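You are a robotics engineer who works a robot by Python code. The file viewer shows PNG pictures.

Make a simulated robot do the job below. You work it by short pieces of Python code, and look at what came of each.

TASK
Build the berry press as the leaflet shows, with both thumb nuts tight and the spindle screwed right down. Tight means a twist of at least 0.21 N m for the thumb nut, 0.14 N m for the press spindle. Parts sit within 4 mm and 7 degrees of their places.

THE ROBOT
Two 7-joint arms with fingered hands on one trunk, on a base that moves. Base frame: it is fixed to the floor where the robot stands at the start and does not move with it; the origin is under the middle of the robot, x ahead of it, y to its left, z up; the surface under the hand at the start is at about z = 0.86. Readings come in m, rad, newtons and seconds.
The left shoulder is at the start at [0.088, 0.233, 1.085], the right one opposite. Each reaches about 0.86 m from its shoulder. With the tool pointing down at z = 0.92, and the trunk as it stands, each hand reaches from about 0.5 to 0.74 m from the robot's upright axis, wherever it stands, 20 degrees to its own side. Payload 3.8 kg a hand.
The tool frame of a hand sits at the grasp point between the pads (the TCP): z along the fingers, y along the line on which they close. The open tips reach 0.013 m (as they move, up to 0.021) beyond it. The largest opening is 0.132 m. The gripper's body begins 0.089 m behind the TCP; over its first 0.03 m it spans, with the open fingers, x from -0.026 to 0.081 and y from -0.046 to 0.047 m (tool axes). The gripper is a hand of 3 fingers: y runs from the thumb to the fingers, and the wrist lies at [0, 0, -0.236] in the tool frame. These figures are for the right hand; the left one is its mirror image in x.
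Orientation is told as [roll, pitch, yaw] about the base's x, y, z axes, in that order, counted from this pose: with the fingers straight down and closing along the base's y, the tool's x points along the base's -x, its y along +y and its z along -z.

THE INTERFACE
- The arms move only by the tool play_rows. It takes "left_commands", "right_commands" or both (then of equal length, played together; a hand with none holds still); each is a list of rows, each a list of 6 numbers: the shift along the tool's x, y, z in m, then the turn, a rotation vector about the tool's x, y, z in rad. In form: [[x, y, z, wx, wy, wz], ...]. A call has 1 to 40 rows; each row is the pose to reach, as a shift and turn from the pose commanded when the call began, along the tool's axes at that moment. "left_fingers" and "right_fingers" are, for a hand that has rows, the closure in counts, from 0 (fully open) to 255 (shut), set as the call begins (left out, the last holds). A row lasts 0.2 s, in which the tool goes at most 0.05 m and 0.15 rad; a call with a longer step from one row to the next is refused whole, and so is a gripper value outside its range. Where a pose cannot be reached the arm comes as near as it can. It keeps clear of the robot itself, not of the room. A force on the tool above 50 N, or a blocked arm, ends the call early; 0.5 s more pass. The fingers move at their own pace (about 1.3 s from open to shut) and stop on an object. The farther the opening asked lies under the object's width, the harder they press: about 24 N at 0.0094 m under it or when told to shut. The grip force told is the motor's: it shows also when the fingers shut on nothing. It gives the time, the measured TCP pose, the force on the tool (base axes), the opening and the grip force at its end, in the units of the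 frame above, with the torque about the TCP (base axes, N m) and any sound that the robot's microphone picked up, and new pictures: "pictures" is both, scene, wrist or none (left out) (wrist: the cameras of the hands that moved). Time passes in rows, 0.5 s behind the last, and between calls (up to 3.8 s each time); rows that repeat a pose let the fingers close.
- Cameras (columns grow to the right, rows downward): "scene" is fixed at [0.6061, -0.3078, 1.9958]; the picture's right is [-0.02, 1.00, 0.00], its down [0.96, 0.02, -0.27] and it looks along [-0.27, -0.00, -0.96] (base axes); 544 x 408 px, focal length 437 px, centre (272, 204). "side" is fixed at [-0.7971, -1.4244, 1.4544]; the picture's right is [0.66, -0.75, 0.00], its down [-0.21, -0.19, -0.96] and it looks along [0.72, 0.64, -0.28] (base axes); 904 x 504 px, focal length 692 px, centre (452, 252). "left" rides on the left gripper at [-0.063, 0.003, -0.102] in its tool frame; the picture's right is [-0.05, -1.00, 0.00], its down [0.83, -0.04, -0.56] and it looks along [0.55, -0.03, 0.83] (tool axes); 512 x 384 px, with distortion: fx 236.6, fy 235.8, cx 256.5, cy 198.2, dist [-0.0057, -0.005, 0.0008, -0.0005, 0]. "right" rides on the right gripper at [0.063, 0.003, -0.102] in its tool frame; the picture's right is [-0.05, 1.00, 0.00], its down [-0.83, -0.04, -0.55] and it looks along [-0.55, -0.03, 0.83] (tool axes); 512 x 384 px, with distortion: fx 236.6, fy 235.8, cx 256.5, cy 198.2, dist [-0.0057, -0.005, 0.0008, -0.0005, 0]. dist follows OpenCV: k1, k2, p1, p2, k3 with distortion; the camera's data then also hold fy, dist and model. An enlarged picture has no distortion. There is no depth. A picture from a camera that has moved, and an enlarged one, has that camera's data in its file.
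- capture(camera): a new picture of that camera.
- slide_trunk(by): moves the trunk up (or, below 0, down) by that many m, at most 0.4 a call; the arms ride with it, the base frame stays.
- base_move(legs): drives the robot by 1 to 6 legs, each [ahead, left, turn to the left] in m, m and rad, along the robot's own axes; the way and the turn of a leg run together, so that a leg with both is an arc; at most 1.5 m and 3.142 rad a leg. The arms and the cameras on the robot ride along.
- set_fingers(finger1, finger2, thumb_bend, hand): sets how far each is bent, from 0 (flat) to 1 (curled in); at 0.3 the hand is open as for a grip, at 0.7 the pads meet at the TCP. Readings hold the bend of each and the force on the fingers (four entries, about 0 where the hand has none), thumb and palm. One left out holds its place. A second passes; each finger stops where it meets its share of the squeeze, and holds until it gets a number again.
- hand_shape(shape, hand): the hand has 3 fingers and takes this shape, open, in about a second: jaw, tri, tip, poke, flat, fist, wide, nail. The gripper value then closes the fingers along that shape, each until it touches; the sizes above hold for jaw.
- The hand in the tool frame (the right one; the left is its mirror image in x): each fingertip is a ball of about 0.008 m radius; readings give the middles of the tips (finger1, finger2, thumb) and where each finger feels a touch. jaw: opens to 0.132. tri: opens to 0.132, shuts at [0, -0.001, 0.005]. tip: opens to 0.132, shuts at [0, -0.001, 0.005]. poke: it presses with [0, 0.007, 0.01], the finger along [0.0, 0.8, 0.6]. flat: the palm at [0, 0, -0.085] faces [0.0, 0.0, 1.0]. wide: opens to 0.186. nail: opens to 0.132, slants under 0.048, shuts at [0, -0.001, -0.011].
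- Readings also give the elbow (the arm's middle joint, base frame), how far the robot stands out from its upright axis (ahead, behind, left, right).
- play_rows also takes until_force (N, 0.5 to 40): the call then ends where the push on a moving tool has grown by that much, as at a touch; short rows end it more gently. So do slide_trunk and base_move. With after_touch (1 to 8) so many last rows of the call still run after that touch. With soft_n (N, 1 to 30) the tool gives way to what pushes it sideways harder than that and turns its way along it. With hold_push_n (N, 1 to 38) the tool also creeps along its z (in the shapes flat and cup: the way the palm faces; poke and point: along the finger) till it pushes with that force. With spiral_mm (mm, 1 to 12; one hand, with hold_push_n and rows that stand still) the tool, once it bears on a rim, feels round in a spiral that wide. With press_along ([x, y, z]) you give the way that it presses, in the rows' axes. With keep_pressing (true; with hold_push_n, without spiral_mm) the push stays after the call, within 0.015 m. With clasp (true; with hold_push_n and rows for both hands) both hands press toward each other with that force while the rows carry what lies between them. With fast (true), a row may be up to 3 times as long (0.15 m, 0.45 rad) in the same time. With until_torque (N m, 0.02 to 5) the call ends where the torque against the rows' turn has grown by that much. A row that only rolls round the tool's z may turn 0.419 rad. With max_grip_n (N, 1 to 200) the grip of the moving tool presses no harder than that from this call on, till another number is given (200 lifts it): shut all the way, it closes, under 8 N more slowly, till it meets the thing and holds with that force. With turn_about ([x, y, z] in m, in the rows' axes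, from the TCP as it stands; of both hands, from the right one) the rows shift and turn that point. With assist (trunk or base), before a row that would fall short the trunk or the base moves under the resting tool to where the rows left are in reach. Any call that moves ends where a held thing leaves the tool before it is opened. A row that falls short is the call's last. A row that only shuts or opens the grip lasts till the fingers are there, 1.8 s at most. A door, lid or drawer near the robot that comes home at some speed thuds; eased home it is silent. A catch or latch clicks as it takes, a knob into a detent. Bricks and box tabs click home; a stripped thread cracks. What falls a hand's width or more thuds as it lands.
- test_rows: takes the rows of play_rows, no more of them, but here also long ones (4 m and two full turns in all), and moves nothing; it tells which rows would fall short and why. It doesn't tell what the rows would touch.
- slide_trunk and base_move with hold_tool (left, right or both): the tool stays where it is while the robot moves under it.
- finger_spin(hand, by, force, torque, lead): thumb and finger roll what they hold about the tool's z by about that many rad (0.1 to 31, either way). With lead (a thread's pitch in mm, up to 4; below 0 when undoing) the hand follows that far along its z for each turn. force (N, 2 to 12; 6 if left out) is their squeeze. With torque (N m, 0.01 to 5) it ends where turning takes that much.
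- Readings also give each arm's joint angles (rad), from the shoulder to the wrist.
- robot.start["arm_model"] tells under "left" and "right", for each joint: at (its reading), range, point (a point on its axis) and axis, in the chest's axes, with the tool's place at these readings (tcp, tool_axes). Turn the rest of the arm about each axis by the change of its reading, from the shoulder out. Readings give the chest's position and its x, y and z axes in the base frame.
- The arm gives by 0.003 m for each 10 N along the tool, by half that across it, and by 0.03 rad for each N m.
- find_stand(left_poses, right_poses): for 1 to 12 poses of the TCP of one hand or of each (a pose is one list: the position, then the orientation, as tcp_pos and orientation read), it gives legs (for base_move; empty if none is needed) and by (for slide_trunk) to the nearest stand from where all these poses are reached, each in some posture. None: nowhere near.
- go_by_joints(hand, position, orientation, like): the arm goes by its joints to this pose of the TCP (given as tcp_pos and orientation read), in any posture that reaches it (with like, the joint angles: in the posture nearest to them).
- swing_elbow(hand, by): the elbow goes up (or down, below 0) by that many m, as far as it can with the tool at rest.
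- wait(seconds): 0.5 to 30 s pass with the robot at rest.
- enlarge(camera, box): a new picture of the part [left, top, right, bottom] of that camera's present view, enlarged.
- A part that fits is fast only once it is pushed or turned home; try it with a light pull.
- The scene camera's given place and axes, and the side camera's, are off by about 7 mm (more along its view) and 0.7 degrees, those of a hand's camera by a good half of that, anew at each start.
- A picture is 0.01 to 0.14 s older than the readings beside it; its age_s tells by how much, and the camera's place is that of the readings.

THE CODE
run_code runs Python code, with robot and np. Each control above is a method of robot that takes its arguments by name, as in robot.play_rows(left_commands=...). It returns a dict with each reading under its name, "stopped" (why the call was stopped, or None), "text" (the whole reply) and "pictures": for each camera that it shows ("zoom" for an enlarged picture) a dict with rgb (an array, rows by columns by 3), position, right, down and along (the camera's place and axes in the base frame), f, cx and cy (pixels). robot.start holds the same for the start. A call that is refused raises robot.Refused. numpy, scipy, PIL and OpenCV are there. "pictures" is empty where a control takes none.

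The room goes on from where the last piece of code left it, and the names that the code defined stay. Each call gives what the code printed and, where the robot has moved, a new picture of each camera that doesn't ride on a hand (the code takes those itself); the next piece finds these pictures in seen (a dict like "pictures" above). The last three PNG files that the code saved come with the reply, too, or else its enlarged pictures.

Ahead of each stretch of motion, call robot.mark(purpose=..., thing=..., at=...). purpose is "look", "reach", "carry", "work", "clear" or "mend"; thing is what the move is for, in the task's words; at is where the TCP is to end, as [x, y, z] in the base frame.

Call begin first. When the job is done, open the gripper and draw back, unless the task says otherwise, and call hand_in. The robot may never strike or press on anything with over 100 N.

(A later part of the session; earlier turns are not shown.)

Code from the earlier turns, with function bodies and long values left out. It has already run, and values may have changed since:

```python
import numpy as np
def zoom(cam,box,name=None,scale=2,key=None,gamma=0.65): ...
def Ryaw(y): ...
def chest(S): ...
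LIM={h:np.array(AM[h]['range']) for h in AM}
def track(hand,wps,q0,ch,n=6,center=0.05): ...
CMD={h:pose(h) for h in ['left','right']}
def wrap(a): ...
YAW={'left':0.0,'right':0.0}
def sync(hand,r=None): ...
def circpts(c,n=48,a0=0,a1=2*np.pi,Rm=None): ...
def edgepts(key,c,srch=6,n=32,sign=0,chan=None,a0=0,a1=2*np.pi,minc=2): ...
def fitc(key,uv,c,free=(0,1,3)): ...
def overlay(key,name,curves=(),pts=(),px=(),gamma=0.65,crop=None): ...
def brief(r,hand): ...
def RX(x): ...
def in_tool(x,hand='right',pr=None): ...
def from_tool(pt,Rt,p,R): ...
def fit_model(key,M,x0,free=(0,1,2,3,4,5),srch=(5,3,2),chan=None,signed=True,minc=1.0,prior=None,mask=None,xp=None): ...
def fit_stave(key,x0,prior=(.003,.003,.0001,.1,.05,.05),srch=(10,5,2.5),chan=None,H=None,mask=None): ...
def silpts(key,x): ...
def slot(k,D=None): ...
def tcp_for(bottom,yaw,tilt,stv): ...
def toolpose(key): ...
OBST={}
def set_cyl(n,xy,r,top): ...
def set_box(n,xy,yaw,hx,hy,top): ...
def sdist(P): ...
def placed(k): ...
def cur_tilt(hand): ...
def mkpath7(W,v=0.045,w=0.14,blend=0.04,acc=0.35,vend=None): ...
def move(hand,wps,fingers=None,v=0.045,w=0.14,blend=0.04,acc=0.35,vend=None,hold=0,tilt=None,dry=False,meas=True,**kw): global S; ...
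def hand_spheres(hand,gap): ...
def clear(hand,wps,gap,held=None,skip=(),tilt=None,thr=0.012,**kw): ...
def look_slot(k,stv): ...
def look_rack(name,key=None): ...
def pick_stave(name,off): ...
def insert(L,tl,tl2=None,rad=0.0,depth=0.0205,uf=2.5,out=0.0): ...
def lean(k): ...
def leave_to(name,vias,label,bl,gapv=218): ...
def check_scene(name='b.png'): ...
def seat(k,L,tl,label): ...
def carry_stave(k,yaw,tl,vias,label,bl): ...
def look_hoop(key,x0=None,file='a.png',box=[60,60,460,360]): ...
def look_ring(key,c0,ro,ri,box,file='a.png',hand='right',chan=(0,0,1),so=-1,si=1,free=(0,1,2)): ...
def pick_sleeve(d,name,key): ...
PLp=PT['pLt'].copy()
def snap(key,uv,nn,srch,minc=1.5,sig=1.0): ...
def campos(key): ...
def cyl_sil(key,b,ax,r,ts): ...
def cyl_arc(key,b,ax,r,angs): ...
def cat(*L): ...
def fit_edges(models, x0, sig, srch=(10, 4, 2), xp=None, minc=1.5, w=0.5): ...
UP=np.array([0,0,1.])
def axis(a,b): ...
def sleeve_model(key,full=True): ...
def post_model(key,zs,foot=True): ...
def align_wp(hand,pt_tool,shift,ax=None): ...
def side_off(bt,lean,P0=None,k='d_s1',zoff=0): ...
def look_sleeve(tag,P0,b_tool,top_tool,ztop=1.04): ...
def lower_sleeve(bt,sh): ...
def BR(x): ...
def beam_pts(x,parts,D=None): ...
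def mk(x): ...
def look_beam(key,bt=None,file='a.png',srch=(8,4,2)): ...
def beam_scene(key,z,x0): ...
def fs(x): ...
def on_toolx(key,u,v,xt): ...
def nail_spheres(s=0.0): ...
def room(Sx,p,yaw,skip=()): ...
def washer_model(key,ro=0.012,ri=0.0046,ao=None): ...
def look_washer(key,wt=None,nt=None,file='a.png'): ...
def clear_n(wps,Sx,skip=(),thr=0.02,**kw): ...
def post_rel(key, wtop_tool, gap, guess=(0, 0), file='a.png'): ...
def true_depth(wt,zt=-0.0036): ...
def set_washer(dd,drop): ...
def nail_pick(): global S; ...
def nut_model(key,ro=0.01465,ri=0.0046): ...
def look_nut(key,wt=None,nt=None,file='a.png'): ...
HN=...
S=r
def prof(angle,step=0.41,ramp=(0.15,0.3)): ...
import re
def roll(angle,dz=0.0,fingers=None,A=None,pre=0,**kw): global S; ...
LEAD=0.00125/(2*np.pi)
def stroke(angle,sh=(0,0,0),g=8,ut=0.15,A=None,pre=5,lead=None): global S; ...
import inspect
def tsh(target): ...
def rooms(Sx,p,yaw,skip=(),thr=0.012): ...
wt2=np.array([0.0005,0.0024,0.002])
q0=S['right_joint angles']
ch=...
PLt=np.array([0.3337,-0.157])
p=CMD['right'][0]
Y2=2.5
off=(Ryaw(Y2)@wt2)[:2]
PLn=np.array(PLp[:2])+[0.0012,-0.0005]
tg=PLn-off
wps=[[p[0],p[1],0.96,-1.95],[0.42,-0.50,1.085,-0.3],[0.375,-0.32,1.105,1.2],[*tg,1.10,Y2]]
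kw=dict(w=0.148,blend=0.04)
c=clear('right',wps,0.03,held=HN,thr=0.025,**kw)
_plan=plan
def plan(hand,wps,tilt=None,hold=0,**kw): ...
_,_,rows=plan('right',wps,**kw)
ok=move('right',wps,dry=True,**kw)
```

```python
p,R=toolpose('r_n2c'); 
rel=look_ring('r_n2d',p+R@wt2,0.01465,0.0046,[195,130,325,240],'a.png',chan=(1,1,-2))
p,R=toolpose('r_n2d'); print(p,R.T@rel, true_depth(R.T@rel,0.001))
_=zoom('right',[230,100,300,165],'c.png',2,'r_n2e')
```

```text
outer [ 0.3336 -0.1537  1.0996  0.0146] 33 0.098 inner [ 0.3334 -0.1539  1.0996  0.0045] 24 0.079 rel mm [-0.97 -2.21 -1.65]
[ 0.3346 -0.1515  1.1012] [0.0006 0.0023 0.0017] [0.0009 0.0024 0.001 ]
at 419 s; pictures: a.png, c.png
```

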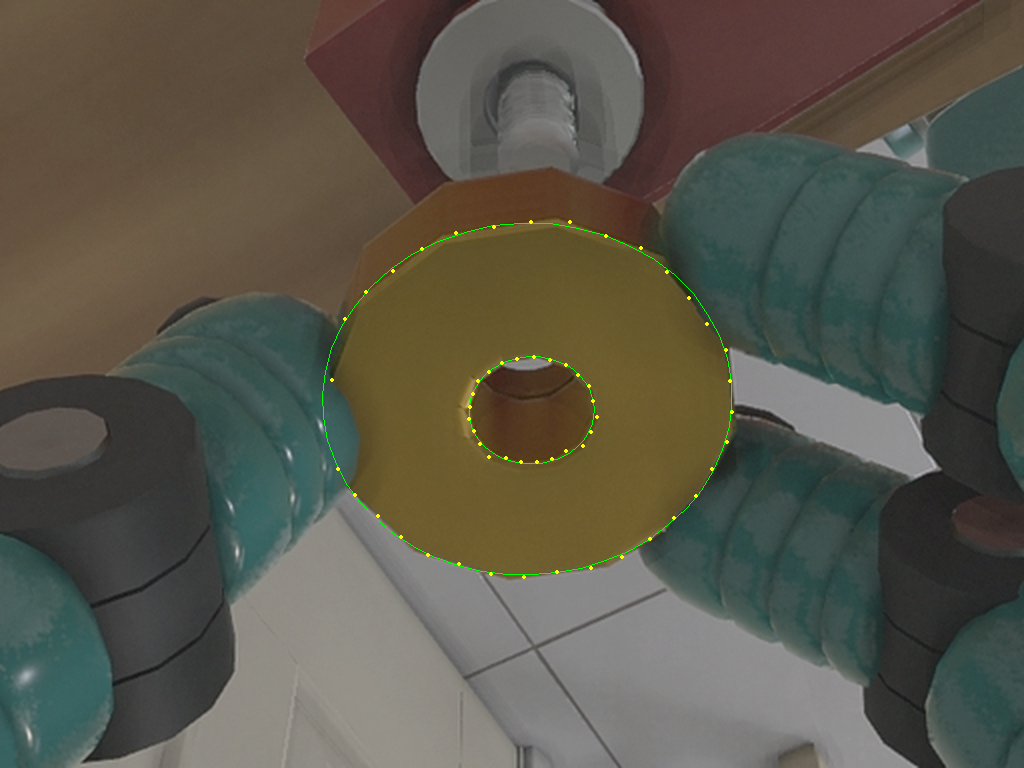

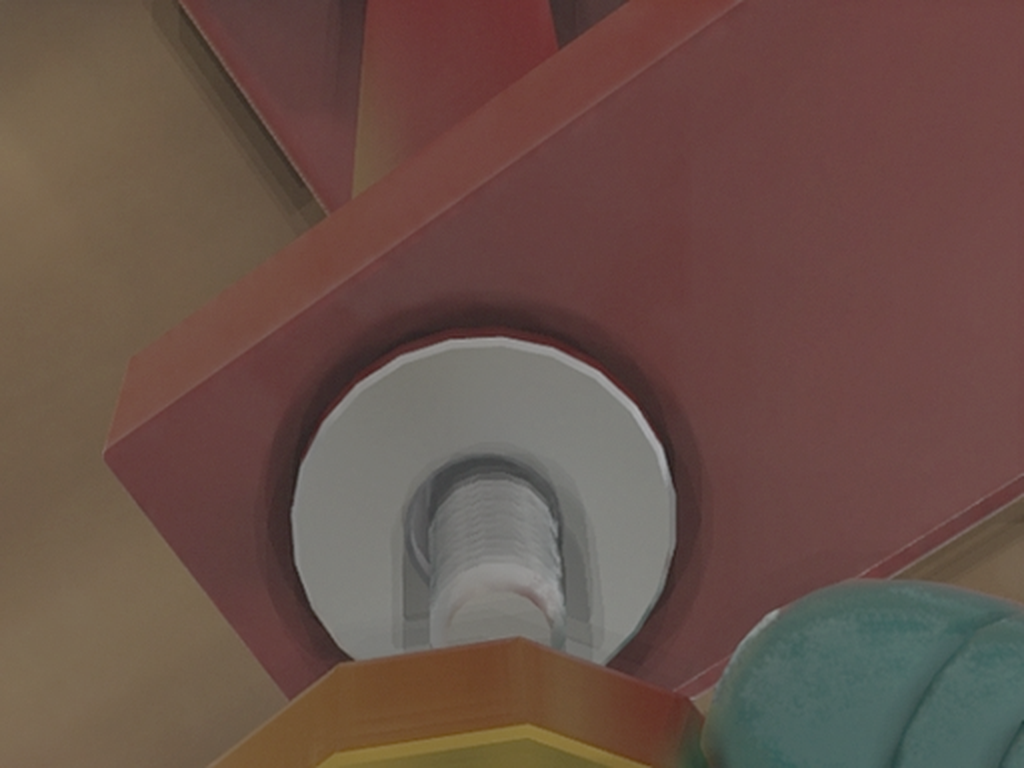

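```python
def fit_post(key,guess,zw=1.0347,file='c.png',ao=np.linspace(-2.0,2.0,24),post=True):
    x,E,e=fit_edges({key:lambda x:cyl_arc(key,np.array(x[:3]),UP,0.012,ao)},[*guess,zw],[.003,.003,.004],srch=(40,12,4))
    xf,Ef,ef=fit_edges({key:lambda y:cyl_arc(key,np.array([y[0],y[1],zw]),UP,y[2],ao)},[*x[:2],0.012],[.003,.003,.001],srch=(20,8,4))
    print('washer free z',x,len(e),np.median(np.abs(e)).round(2),' fixed z',xf)
    L=[circpts([*x[:3],0.012])]; px=E[key]
    if post:
        for zz in (x[2],x[2]+0.0171-0.001): L.append(circpts([x[0],x[1],zz,0.004]))
        L.append(circpts([x[0],x[1],x[2]+0.0171,0.003]))
    overlay(key,file,L,px=px); return x,xf
xw,xwf=fit_post('r_n2e',[0.3336,-0.1545])
p,R=toolpose('r_n2e'); print(p, p+R@np.array([0.0007,0.0024,0.0015]))
```

```text
washer free z [ 0.3315 -0.1539  1.034 ] 24 0.21  fixed z [ 0.3317 -0.1541  0.0119]
[ 0.3346 -0.1515  1.1012] [ 0.3337 -0.1538  1.0997]
at 419 s; pictures: c.png
```

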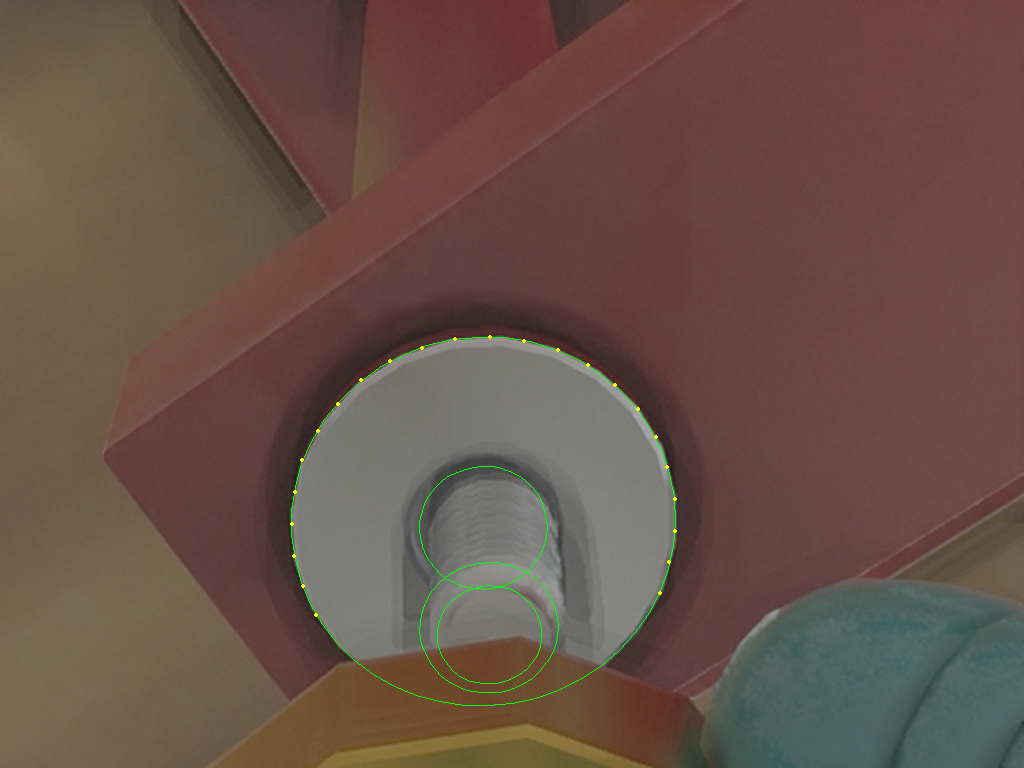

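```python
p=CMD['right'][0]
tg=[p[0]-0.0024,p[1]-0.0006,p[2]-0.028,Y2]
move('right',[tg],v=0.02)
rel=look_ring('r_n2f',CMD['right'][0]+Ryaw(Y2)@wt2,0.01465,0.0046,[195,130,325,240],'a.png',chan=(1,1,-2))
p,R=toolpose('r_n2f'); print(p,R.T@rel)
_=zoom('right',[225,115,305,190],'c.png',2,'r_n2g')
xw,xwf=fit_post('r_n2g',[0.3316,-0.154],ao=np.linspace(-1.3,1.3,20))
p,R=toolpose('r_n2g'); nb=p+R@np.array([0.0007,0.0024,0.0169]); print('nut bottom',nb,'post-nut mm',((xwf[:2]+[-0.0003,-0.0004]-nb[:2])*1000).round(2))
```

```text
t 420.5 stop: None | pos [ 0.3316 -0.1536  1.0726] rpy [0.001, 0.001, 2.499] F [-0.7, -0.4, -0.1] T [-0.03, 0.01, -0.02] gap 0.02 grip 8.9
    right_touch : [[0.0073, 0.0144, 0.0051], [-0.0068, 0.0125, 0.005], [0.0003, -0.0118, 0.0041]]
   err mm [-0.7  0.5  0.7] mrad [-1. -0. -1.] q [2.122, 0.25, -1.325, 1.466, 1.936, -1.525, -2.489]
outer [ 0.3302 -0.156   1.0713  0.0146] 34 0.097 inner [ 0.3299 -0.1562  1.0713  0.0045] 24 0.104 rel mm [-0.94 -2.21 -1.61]
[ 0.3311 -0.1538  1.0729] [0.0006 0.0023 0.0016]
washer free z [ 0.3311 -0.1555  1.0345] 20 0.23  fixed z [ 0.3311 -0.1555  0.012 ]
nut bottom [ 0.3302 -0.1561  1.056 ] post-nut mm [0.65 0.15]
at 420 s; pictures: scene, side, a.png, c.png
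```

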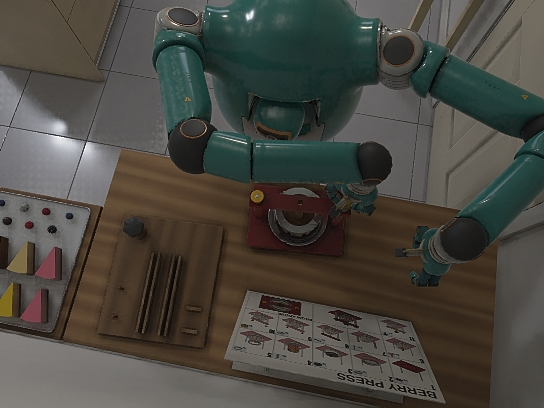

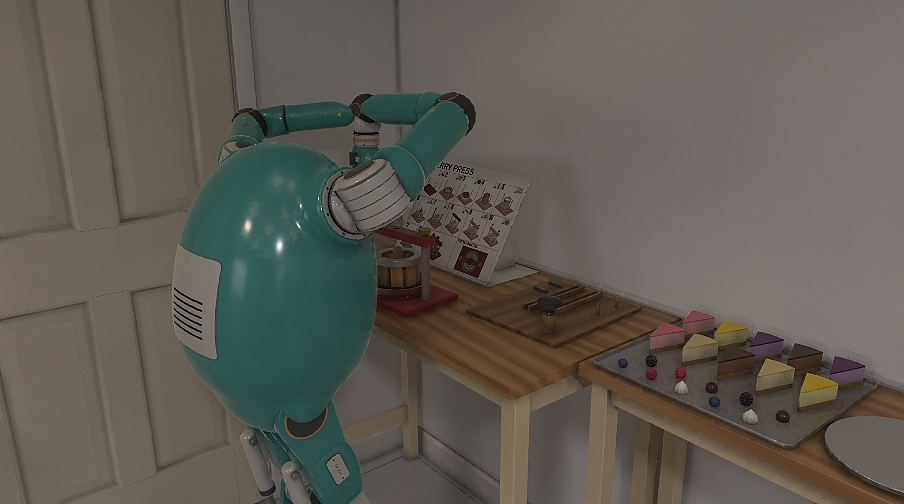

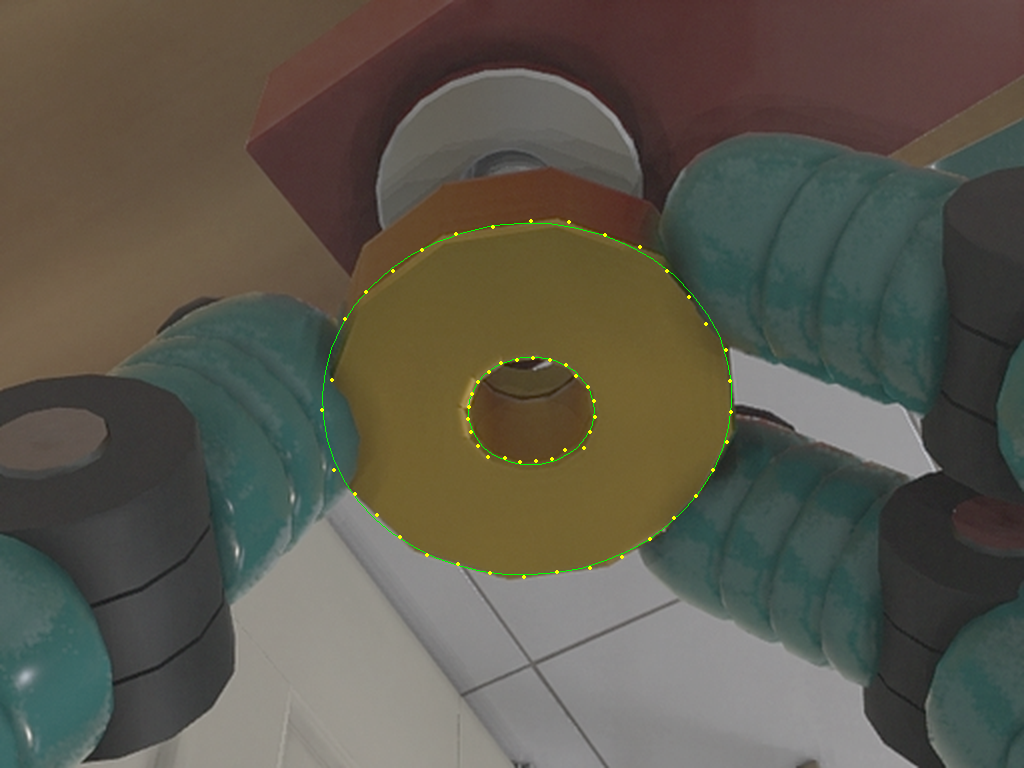

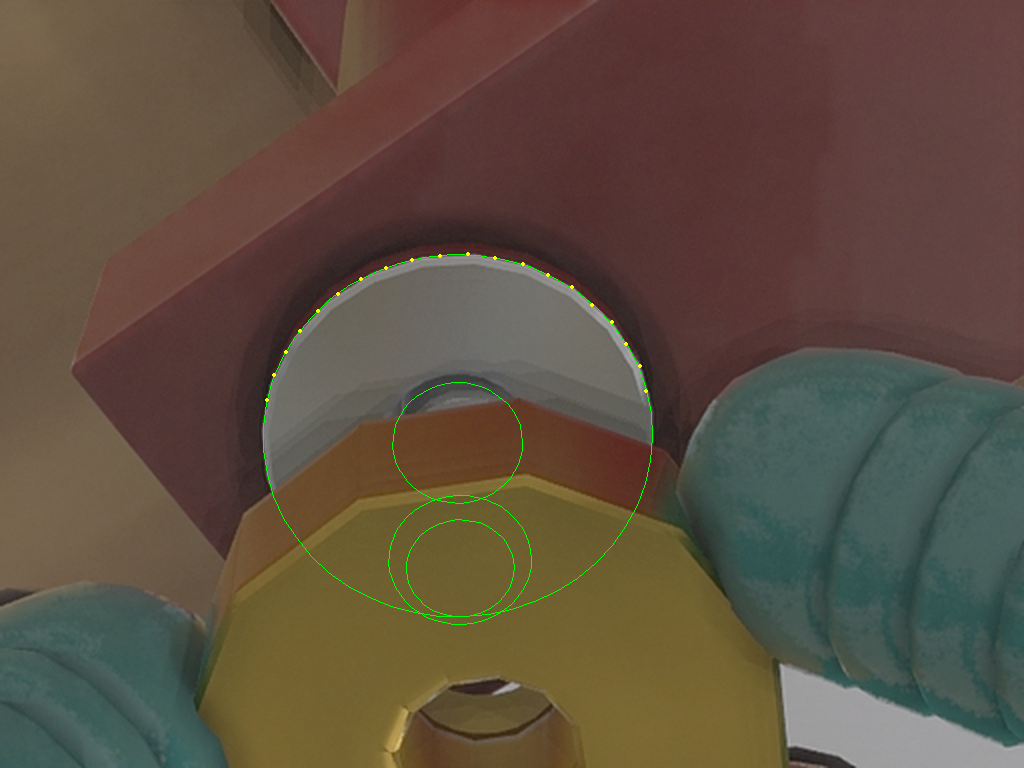

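```python
p=CMD['right'][0]
tg=[p[0]+0.0005,p[1]+0.0001,p[2]-0.0185,Y2]
move('right',[[tg[0],tg[1],p[2]-0.003,Y2],tg],v=0.003,blend=0.002,until_force=2)
rel=look_ring('r_n2h',CMD['right'][0]+Ryaw(Y2)@wt2,0.01465,0.0046,[195,130,325,240],'a.png',chan=(1,1,-2))
p,R=toolpose('r_n2h'); print(p,R.T@rel)
```

```text
t 422.9 stop: stopped in row 9 (right hand): the force on the tool changed by as much as was asked; the commanded pose now lies on the row's line, as far along as the tool got | pos [ 0.3329 -0.1539  1.0552] rpy [0.001, 0.001, 2.499] F [0.5, -0.5, 1.7] T [0.02, 0.02, -0.01] gap 0.0208 grip 9.0
    right_touch : [[0.0084, 0.0146, 0.0053], [-0.0063, 0.0132, 0.0045], [0.0, -0.0122, 0.0037]]
outer [ 0.3308 -0.1562  1.055   0.0146] 36 0.121 inner [ 0.3307 -0.1564  1.055   0.0043] 24 0.072 rel mm [-1.16 -2.08 -1.81]
[ 0.3319 -0.1542  1.0568] [0.0003 0.0024 0.0018]
at 423 s; pictures: scene, side, a.png
```

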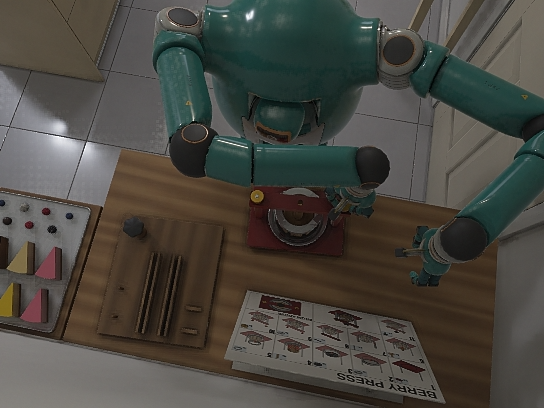

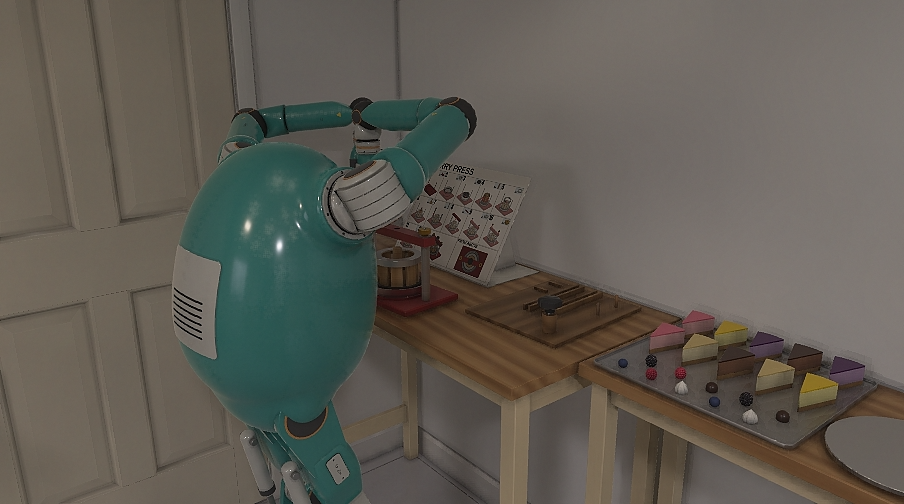

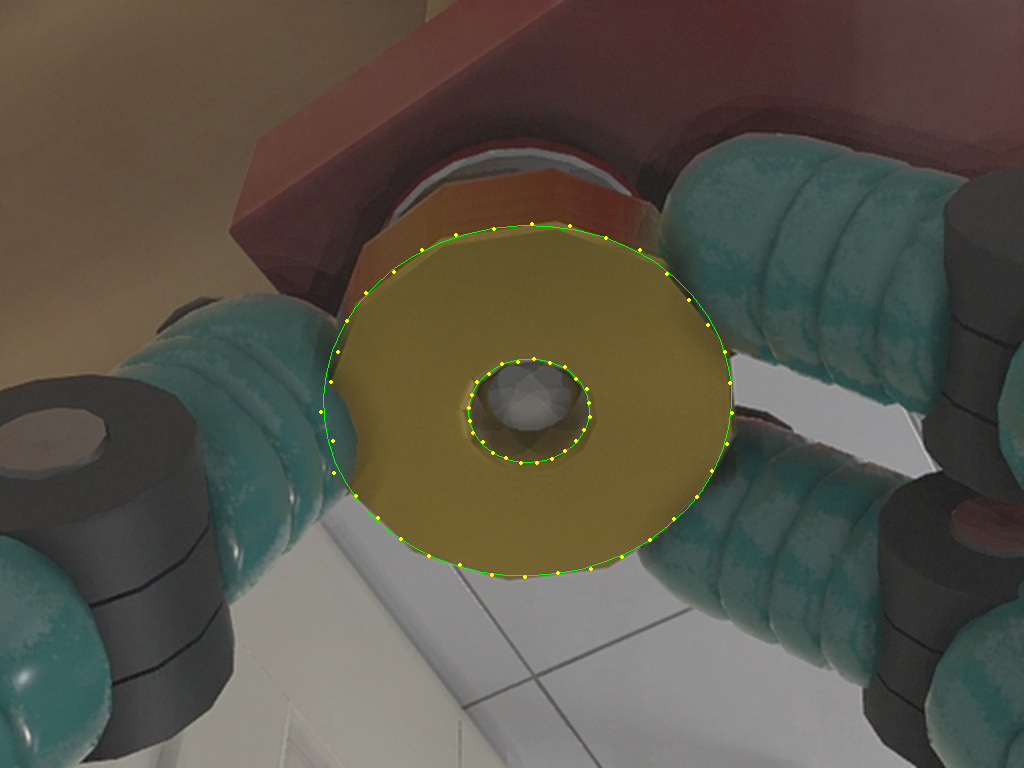

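```python
def stroke2(angle,about,g=9,ut=0.15,A=None,lead=None,dz=0.0,test=False):
    global S
    lead=LEAD if lead is None else lead
    A=prof(angle) if A is None else A
    rows=[[0,0,dz+float(lead*a),0,0,float(a)] for a in A]
    if test:
        print(robot.test_rows(right_commands=rows,turn_about=about)['text'][:400]); return
    y0=YAW['right']; r=robot.play_rows(right_commands=rows,right_fingers=255,max_grip_n=g,until_torque=ut,turn_about=about); S=r; brief(r,'right')
    dy=-wrap(r['right_orientation'][2]-y0); gs=A[-1]
    if r['stopped']:
        m=re.search(r'row (\d+)',r['stopped']); i=int(m.group(1))-1 if m else len(A)//2; gs=A[min(max(i,0),len(A)-1)]
    dy=gs+wrap(dy-gs); YAW['right']=y0-dy; sync('right')
    print('   turned',round(dy,3),'yaw',round(YAW['right'],3),'q',r['right_joint angles'],'ff',r['right_finger forces'],'elbow',r['right_elbow']); return dy
stroke2(5.1,[0.0004,0.0024,0.0],test=True)
print(S["right joints allow a turn about the tool's z of"])
```

```text
every row is in reach
right fingertips at the last pose, as now bent (base frame): [[0.349, -0.164, 1.05], [0.328, -0.175, 1.05], [0.32, -0.139, 1.051]]
[5.934, -0.524]
at 423 s; pictures: scene, side
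```

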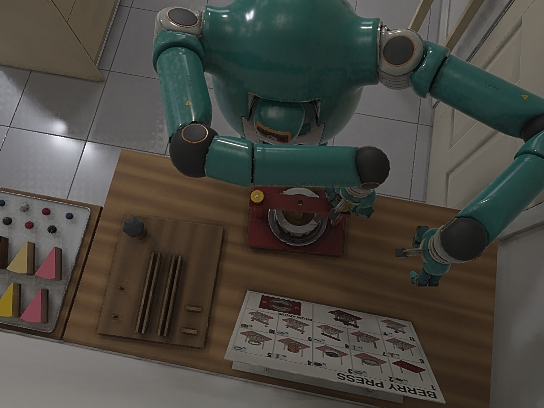

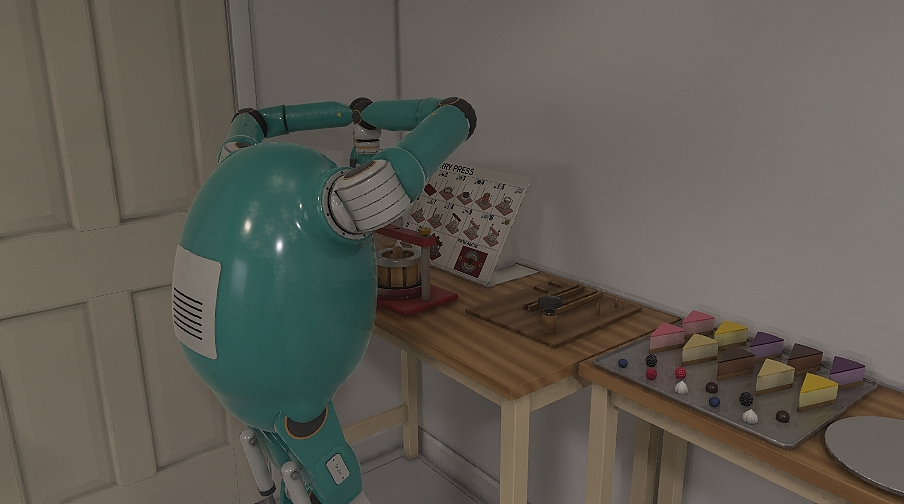

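```python
robot.mark(purpose='work',thing='second thumb nut',at=[0.3318,-0.1562,1.051])
try:
    tot2=stroke2(5.15,[0.0004,0.0024,0.0],dz=0.0002)
except robot.Refused as e:
    print('refused',e)
rel=look_ring('r_n2i',CMD['right'][0]+Ryaw(YAW['right'])@wt2,0.01465,0.0046,[195,130,325,240],'a.png',chan=(1,1,-2))
p,R=toolpose('r_n2i'); print(p,R.T@rel)
```

```text
t 426.4 stop: None | pos [ 0.3304 -0.1548  1.0544] rpy [0.001, -0.003, -2.652] F [2.2, -0.4, -0.8] T [0.03, 0.01, 0.06] gap 0.0208 grip 8.8
    right_touch : [[0.0076, 0.0159, 0.0041], [-0.0066, 0.0145, 0.0051], [-0.0001, -0.011, 0.0045]]
   turned 5.152 yaw -2.652 q [2.492, 0.237, -1.82, 1.489, 2.431, -1.119, 2.417] ff [6.8, 4.7, 0.0, 0.1, 7.9, 0.0] elbow [0.2433, -0.4186, 1.402]
outer [ 0.3325 -0.157   1.0499  0.0146] 16 0.111 inner [ 0.33   -0.1586  1.0499  0.0036] 3 0.0 rel mm [ 3.26 -2.11 -7.08]
[ 0.3293 -0.1549  1.057 ] [0.0019 0.0034 0.0071]
at 426 s; pictures: scene, side, a.png
```

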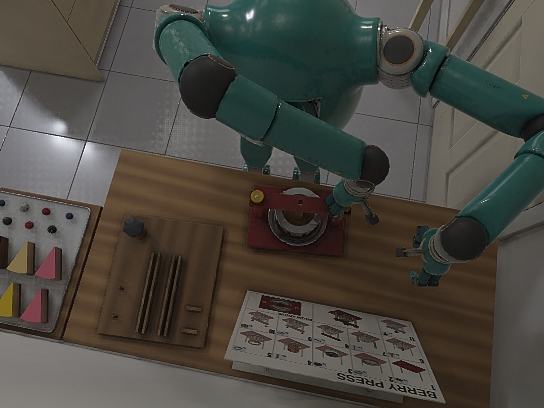

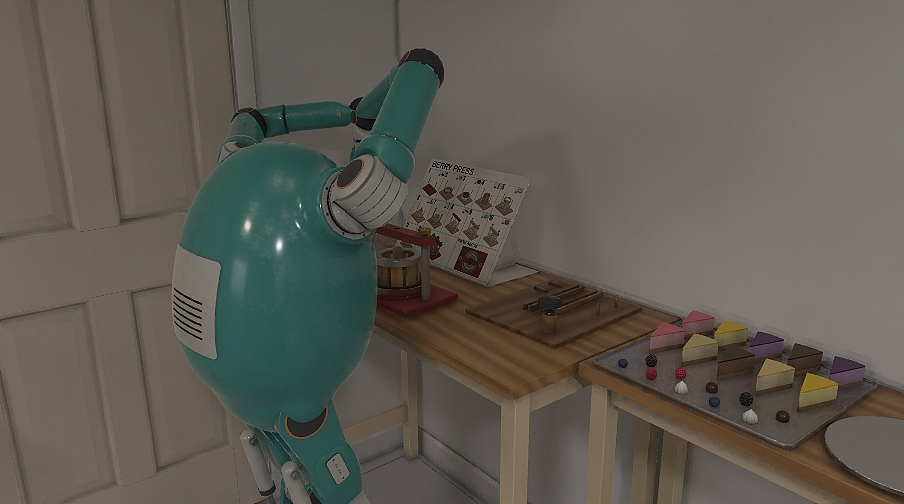

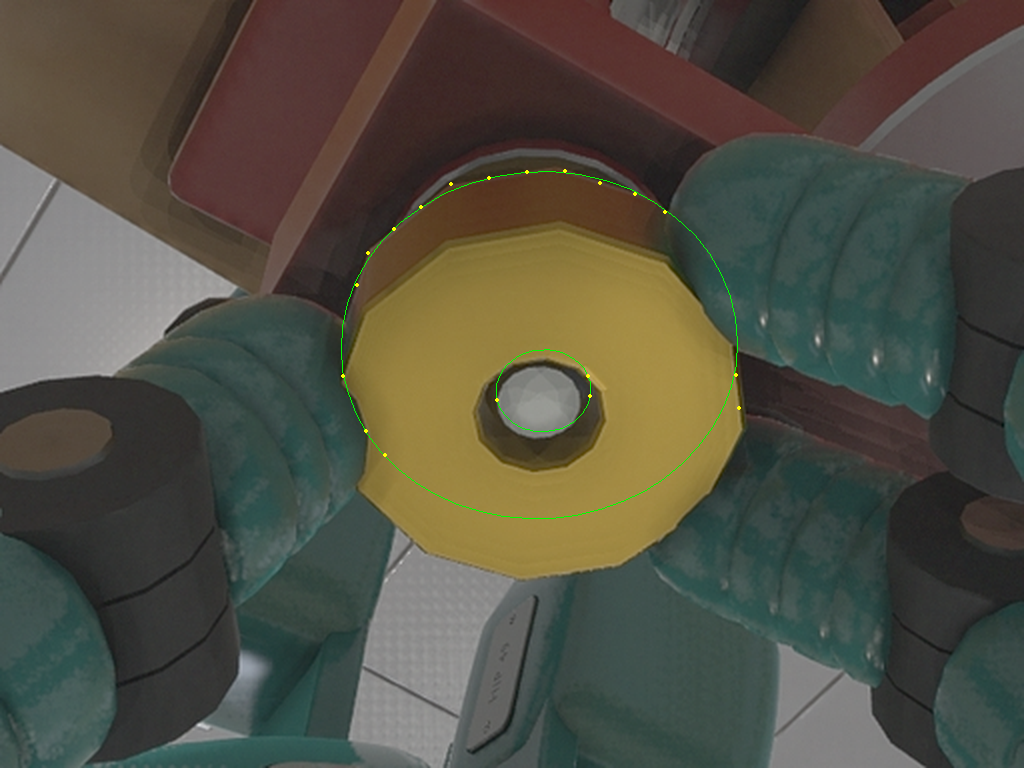

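```python
def nutfit(key,w0=(0.0003,0.002,0.002),file='a.png'):
    zoom('right',[195,130,325,240],file,2,key); p,R=toolpose(key); c=[*(p+R@np.array(w0)),0.01465]
    for it in range(3):
        uv=edgepts(key,c,10 if it==0 else 4,36,-1,(1,1,-1)); c,e=fitc(key,uv,c,(0,1,2))
    overlay(key,file,[circpts(c)],px=uv); w=R.T@(c[:3]-p); print('nut top in tool',(w*1000).round(2),len(e),np.median(np.abs(e)).round(2)); return w
w=nutfit('r_n2i',(0.0003,0.0032,0.002))
def roll2(angle,sh=(0,0,0),fingers=178,pre=2):
    global S
    A=prof(angle); sh=[float(v) for v in sh]
    rows=[[0]*6]+[[*sh,0,0,0]]*(pre-1)+[[*sh,0,0,float(a)] for a in A]
    y0=YAW['right']; r=robot.play_rows(right_commands=rows,right_fingers=fingers); S=r; brief(r,'right')
    assert not r['stopped']
    dy=-wrap(r['right_orientation'][2]-y0); dy=A[-1]+wrap(dy-A[-1]); YAW['right']=y0-dy; sync('right')
    print('   turned',round(dy,3),'yaw',round(YAW['right'],3),'q',r['right_joint angles'],'ff',r['right_finger forces']); return dy
if abs(w[1]-0.003)<0.001 and abs(w[0])<0.0015:
    roll2(-5.3,(w[0]+0.0002,w[1],0.0007),pre=3)
    w=nutfit('r_n2j',(0.0,0.0,0.001),'b.png')
```

```text
nut top in tool [-1.38  3.18  4.11] 33 0.06
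 t 431.3 stop: None | pos [ 0.3305 -0.1578  1.0536] rpy [0.002, 0.003, 2.652] F [-0.5, 0.0, -0.2] T [0.0, 0.0, -0.03] gap 0.0397 grip 0.1
   turned -5.304 yaw 2.652 q [1.977, 0.216, -1.208, 1.501, 1.778, -1.625, -2.587] ff [0.0, 0.0, 0.0, 0.0, 0.0, 0.0]
nut top in tool [-0.28 -1.5   2.43] 36 0.09
at 431 s; pictures: scene, side, a.png, b.png
```

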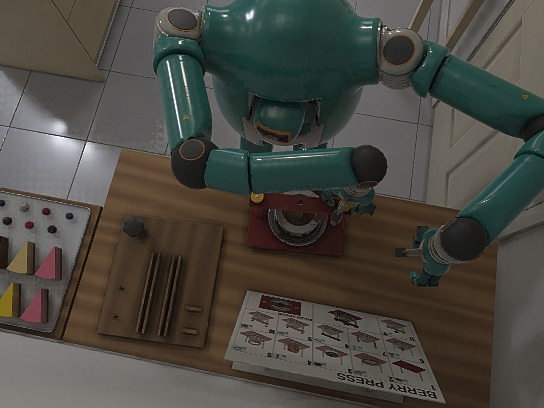

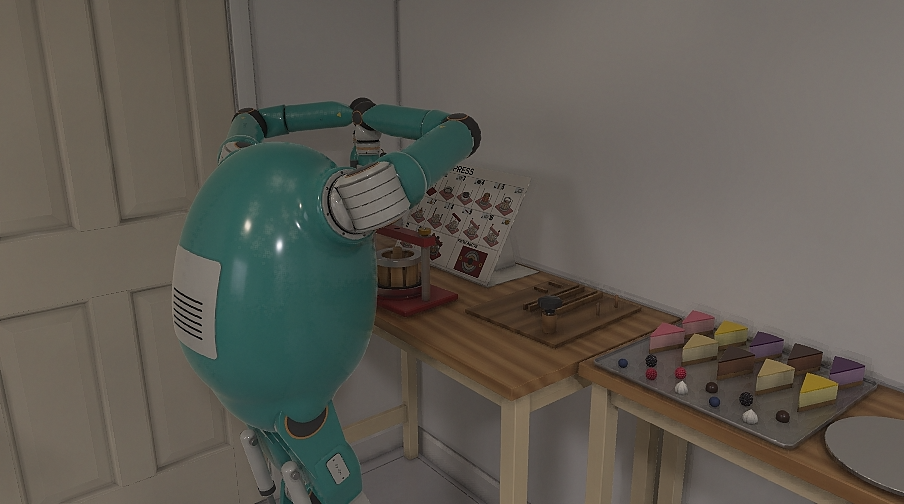

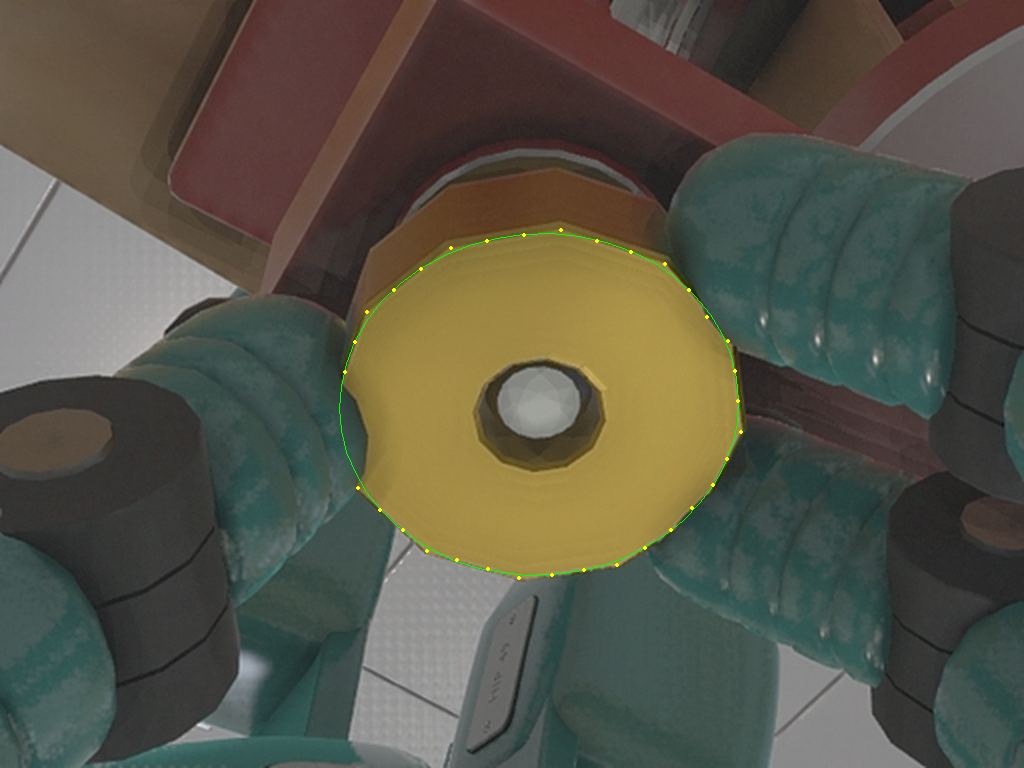

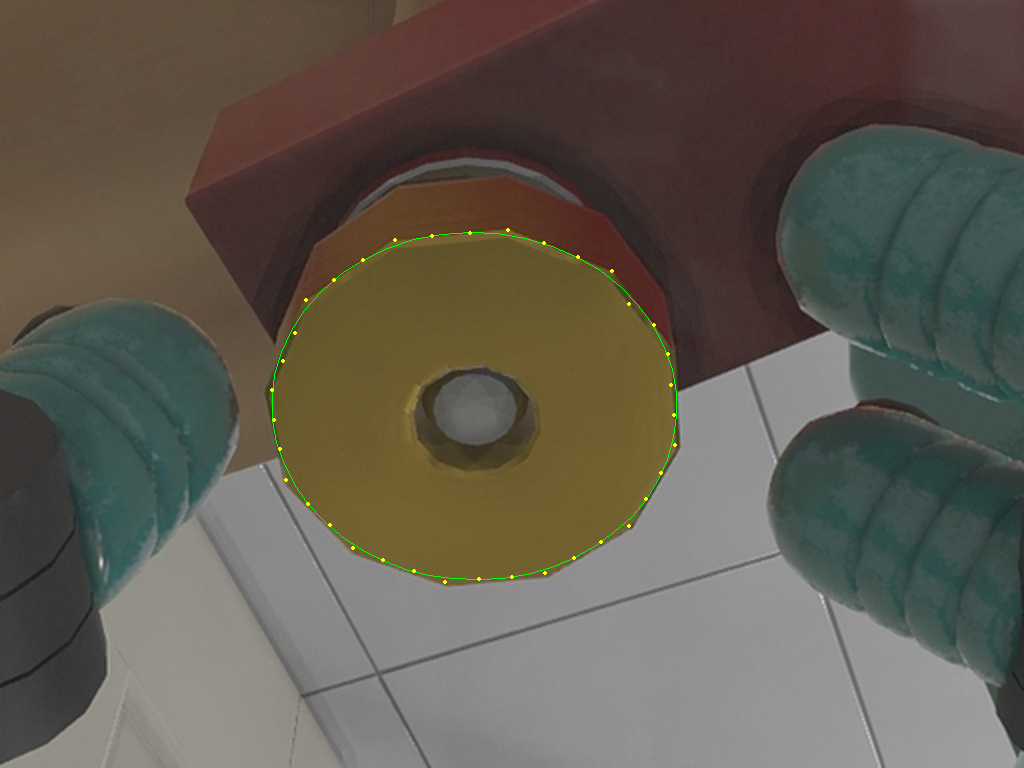

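```python
d=stroke(5.3,(0.0,-0.0013,0.0005),g=8,ut=0.15); tot2+=d; print(tot2)
w=nutfit('r_n2k',(0.0,0.0,0.002),'a.png')
```

```text
t 435.8 stop: None | pos [ 0.3313 -0.1579  1.0521] rpy [0.002, 0.0, -2.654] F [-0.8, -2.7, 0.1] T [0.04, -0.01, 0.02] gap 0.0207 grip 7.5
    right_touch : [[0.0097, 0.0117, 0.0051], [-0.0085, 0.0096, 0.0053], [0.0015, -0.0154, 0.0032]]
   turned 5.306 yaw -2.654 q [2.464, 0.244, -1.805, 1.497, 2.395, -1.124, 2.435] ff [3.2, 4.1, 0.0, 0.0, 5.0, 0.0]
10.458
nut top in tool [-0.71 -0.29  2.64] 36 0.08
at 436 s; pictures: scene, side, a.png
```

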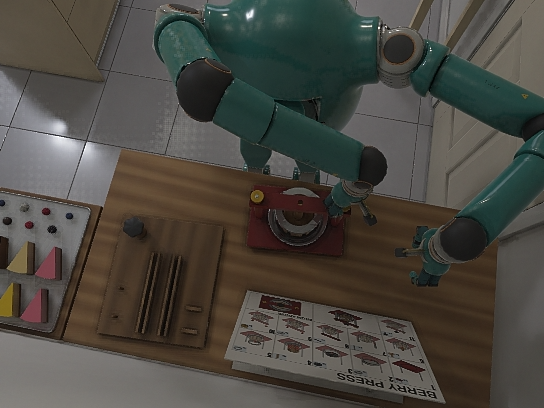

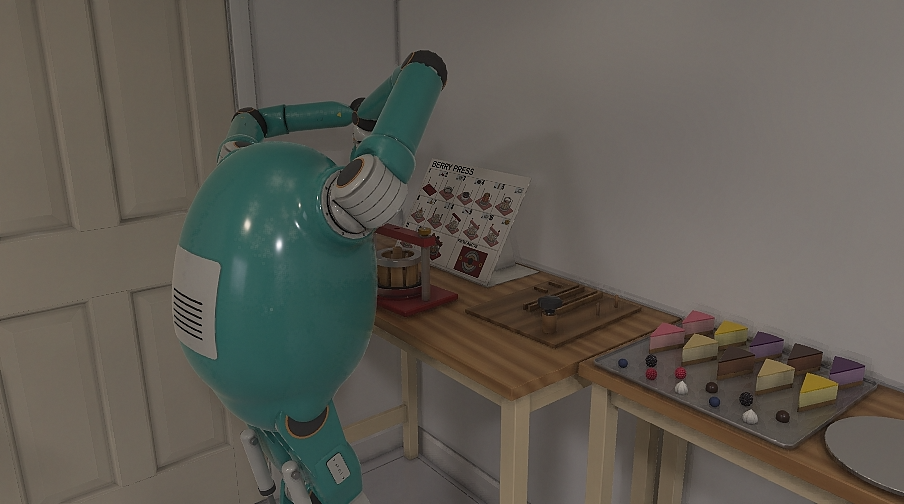

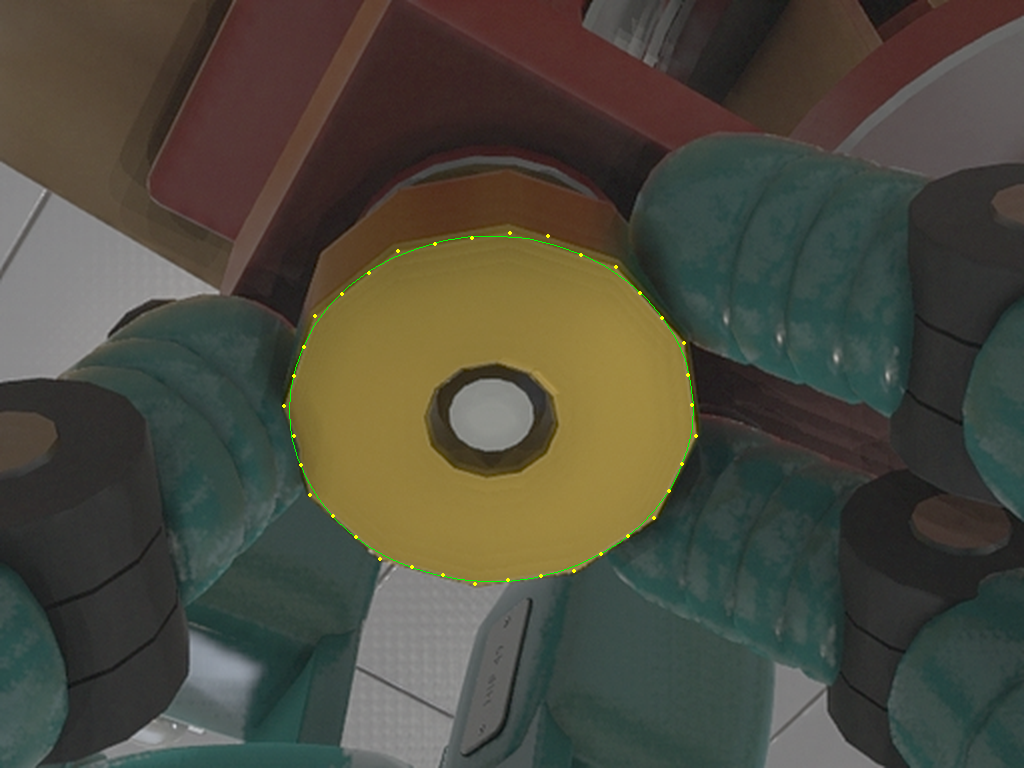

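```python
for i in range(2):
    roll2(-5.3,(0,0,0),pre=2)
    w=nutfit('r_n2l%d'%i,(0.0,0.0,0.002),'b.png'); wt_=true_depth(w,0.0015)
    sh=(np.clip(wt_[0]*0.5,-0.001,0.001),np.clip(wt_[1]*0.8,-0.0015,0.0015),0.0)
    d=stroke(5.3,sh,g=8,ut=0.15); tot2+=d; print(tot2)
    if S['stopped']: break
w=nutfit('r_n2m',(0.0,0.0,0.002),'a.png')
```

```text
t 440.6 stop: None | pos [ 0.3318 -0.1564  1.0522] rpy [0.003, 0.0, 2.655] F [1.8, -0.5, -0.6] T [0.02, -0.03, 0.03] gap 0.0396 grip 0.0
   turned -5.309 yaw 2.655 q [1.981, 0.213, -1.211, 1.494, 1.78, -1.623, -2.588] ff [0.0, 0.1, 0.0, 0.0, 0.0, 0.0]
nut top in tool [ 0.03 -0.38  2.12] 35 0.09
 t 445.7 stop: None | pos [ 0.3324 -0.157   1.0511] rpy [0.003, 0.001, -2.65] F [2.3, 0.7, -1.0] T [0.01, -0.02, 0.01] gap 0.0213 grip 8.7
    right_touch : [[0.008, 0.0109, 0.0052], [-0.0067, 0.0129, 0.0062], [-0.0007, -0.0137, 0.0036]]
   turned 5.305 yaw -2.65 q [2.485, 0.253, -1.794, 1.504, 2.388, -1.131, 2.443] ff [4.9, 5.0, 0.0, 0.1, 6.5, 0.0]
15.763
 t 450.4 stop: None | pos [ 0.3315 -0.157   1.0515] rpy [0.004, -0.005, 2.648] F [-0.5, 0.4, 0.5] T [-0.02, 0.0, 0.02] gap 0.0403 grip 0.1
   turned -5.298 yaw 2.648 q [1.962, 0.204, -1.197, 1.491, 1.763, -1.637, -2.585] ff [0.0, 0.0, 0.0, 0.0, 0.0, 0.0]
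nut top in tool [-0.27  0.32  1.23] 35 0.11
 t 455.5 stop: None | pos [ 0.3313 -0.1571  1.0511] rpy [0.002, 0.002, -2.652] F [1.5, -2.9, -0.2] T [-0.03, 0.0, 0.04] gap 0.0226 grip 7.8
    right_touch : [[0.009, 0.0126, 0.0041], [-0.0084, 0.0099, 0.0052], [0.0022, -0.0143, 0.0035]]
   turned 5.3 yaw -2.652 q [2.445, 0.251, -1.772, 1.501, 2.353, -1.145, 2.463] ff [4.2, 3.0, 0.0, 0.0, 3.6, 0.1]
21.063000000000002
nut top in tool [-0.92  0.34  2.29] 35 0.09
at 455 s; pictures: scene, side, b.png, a.png
```

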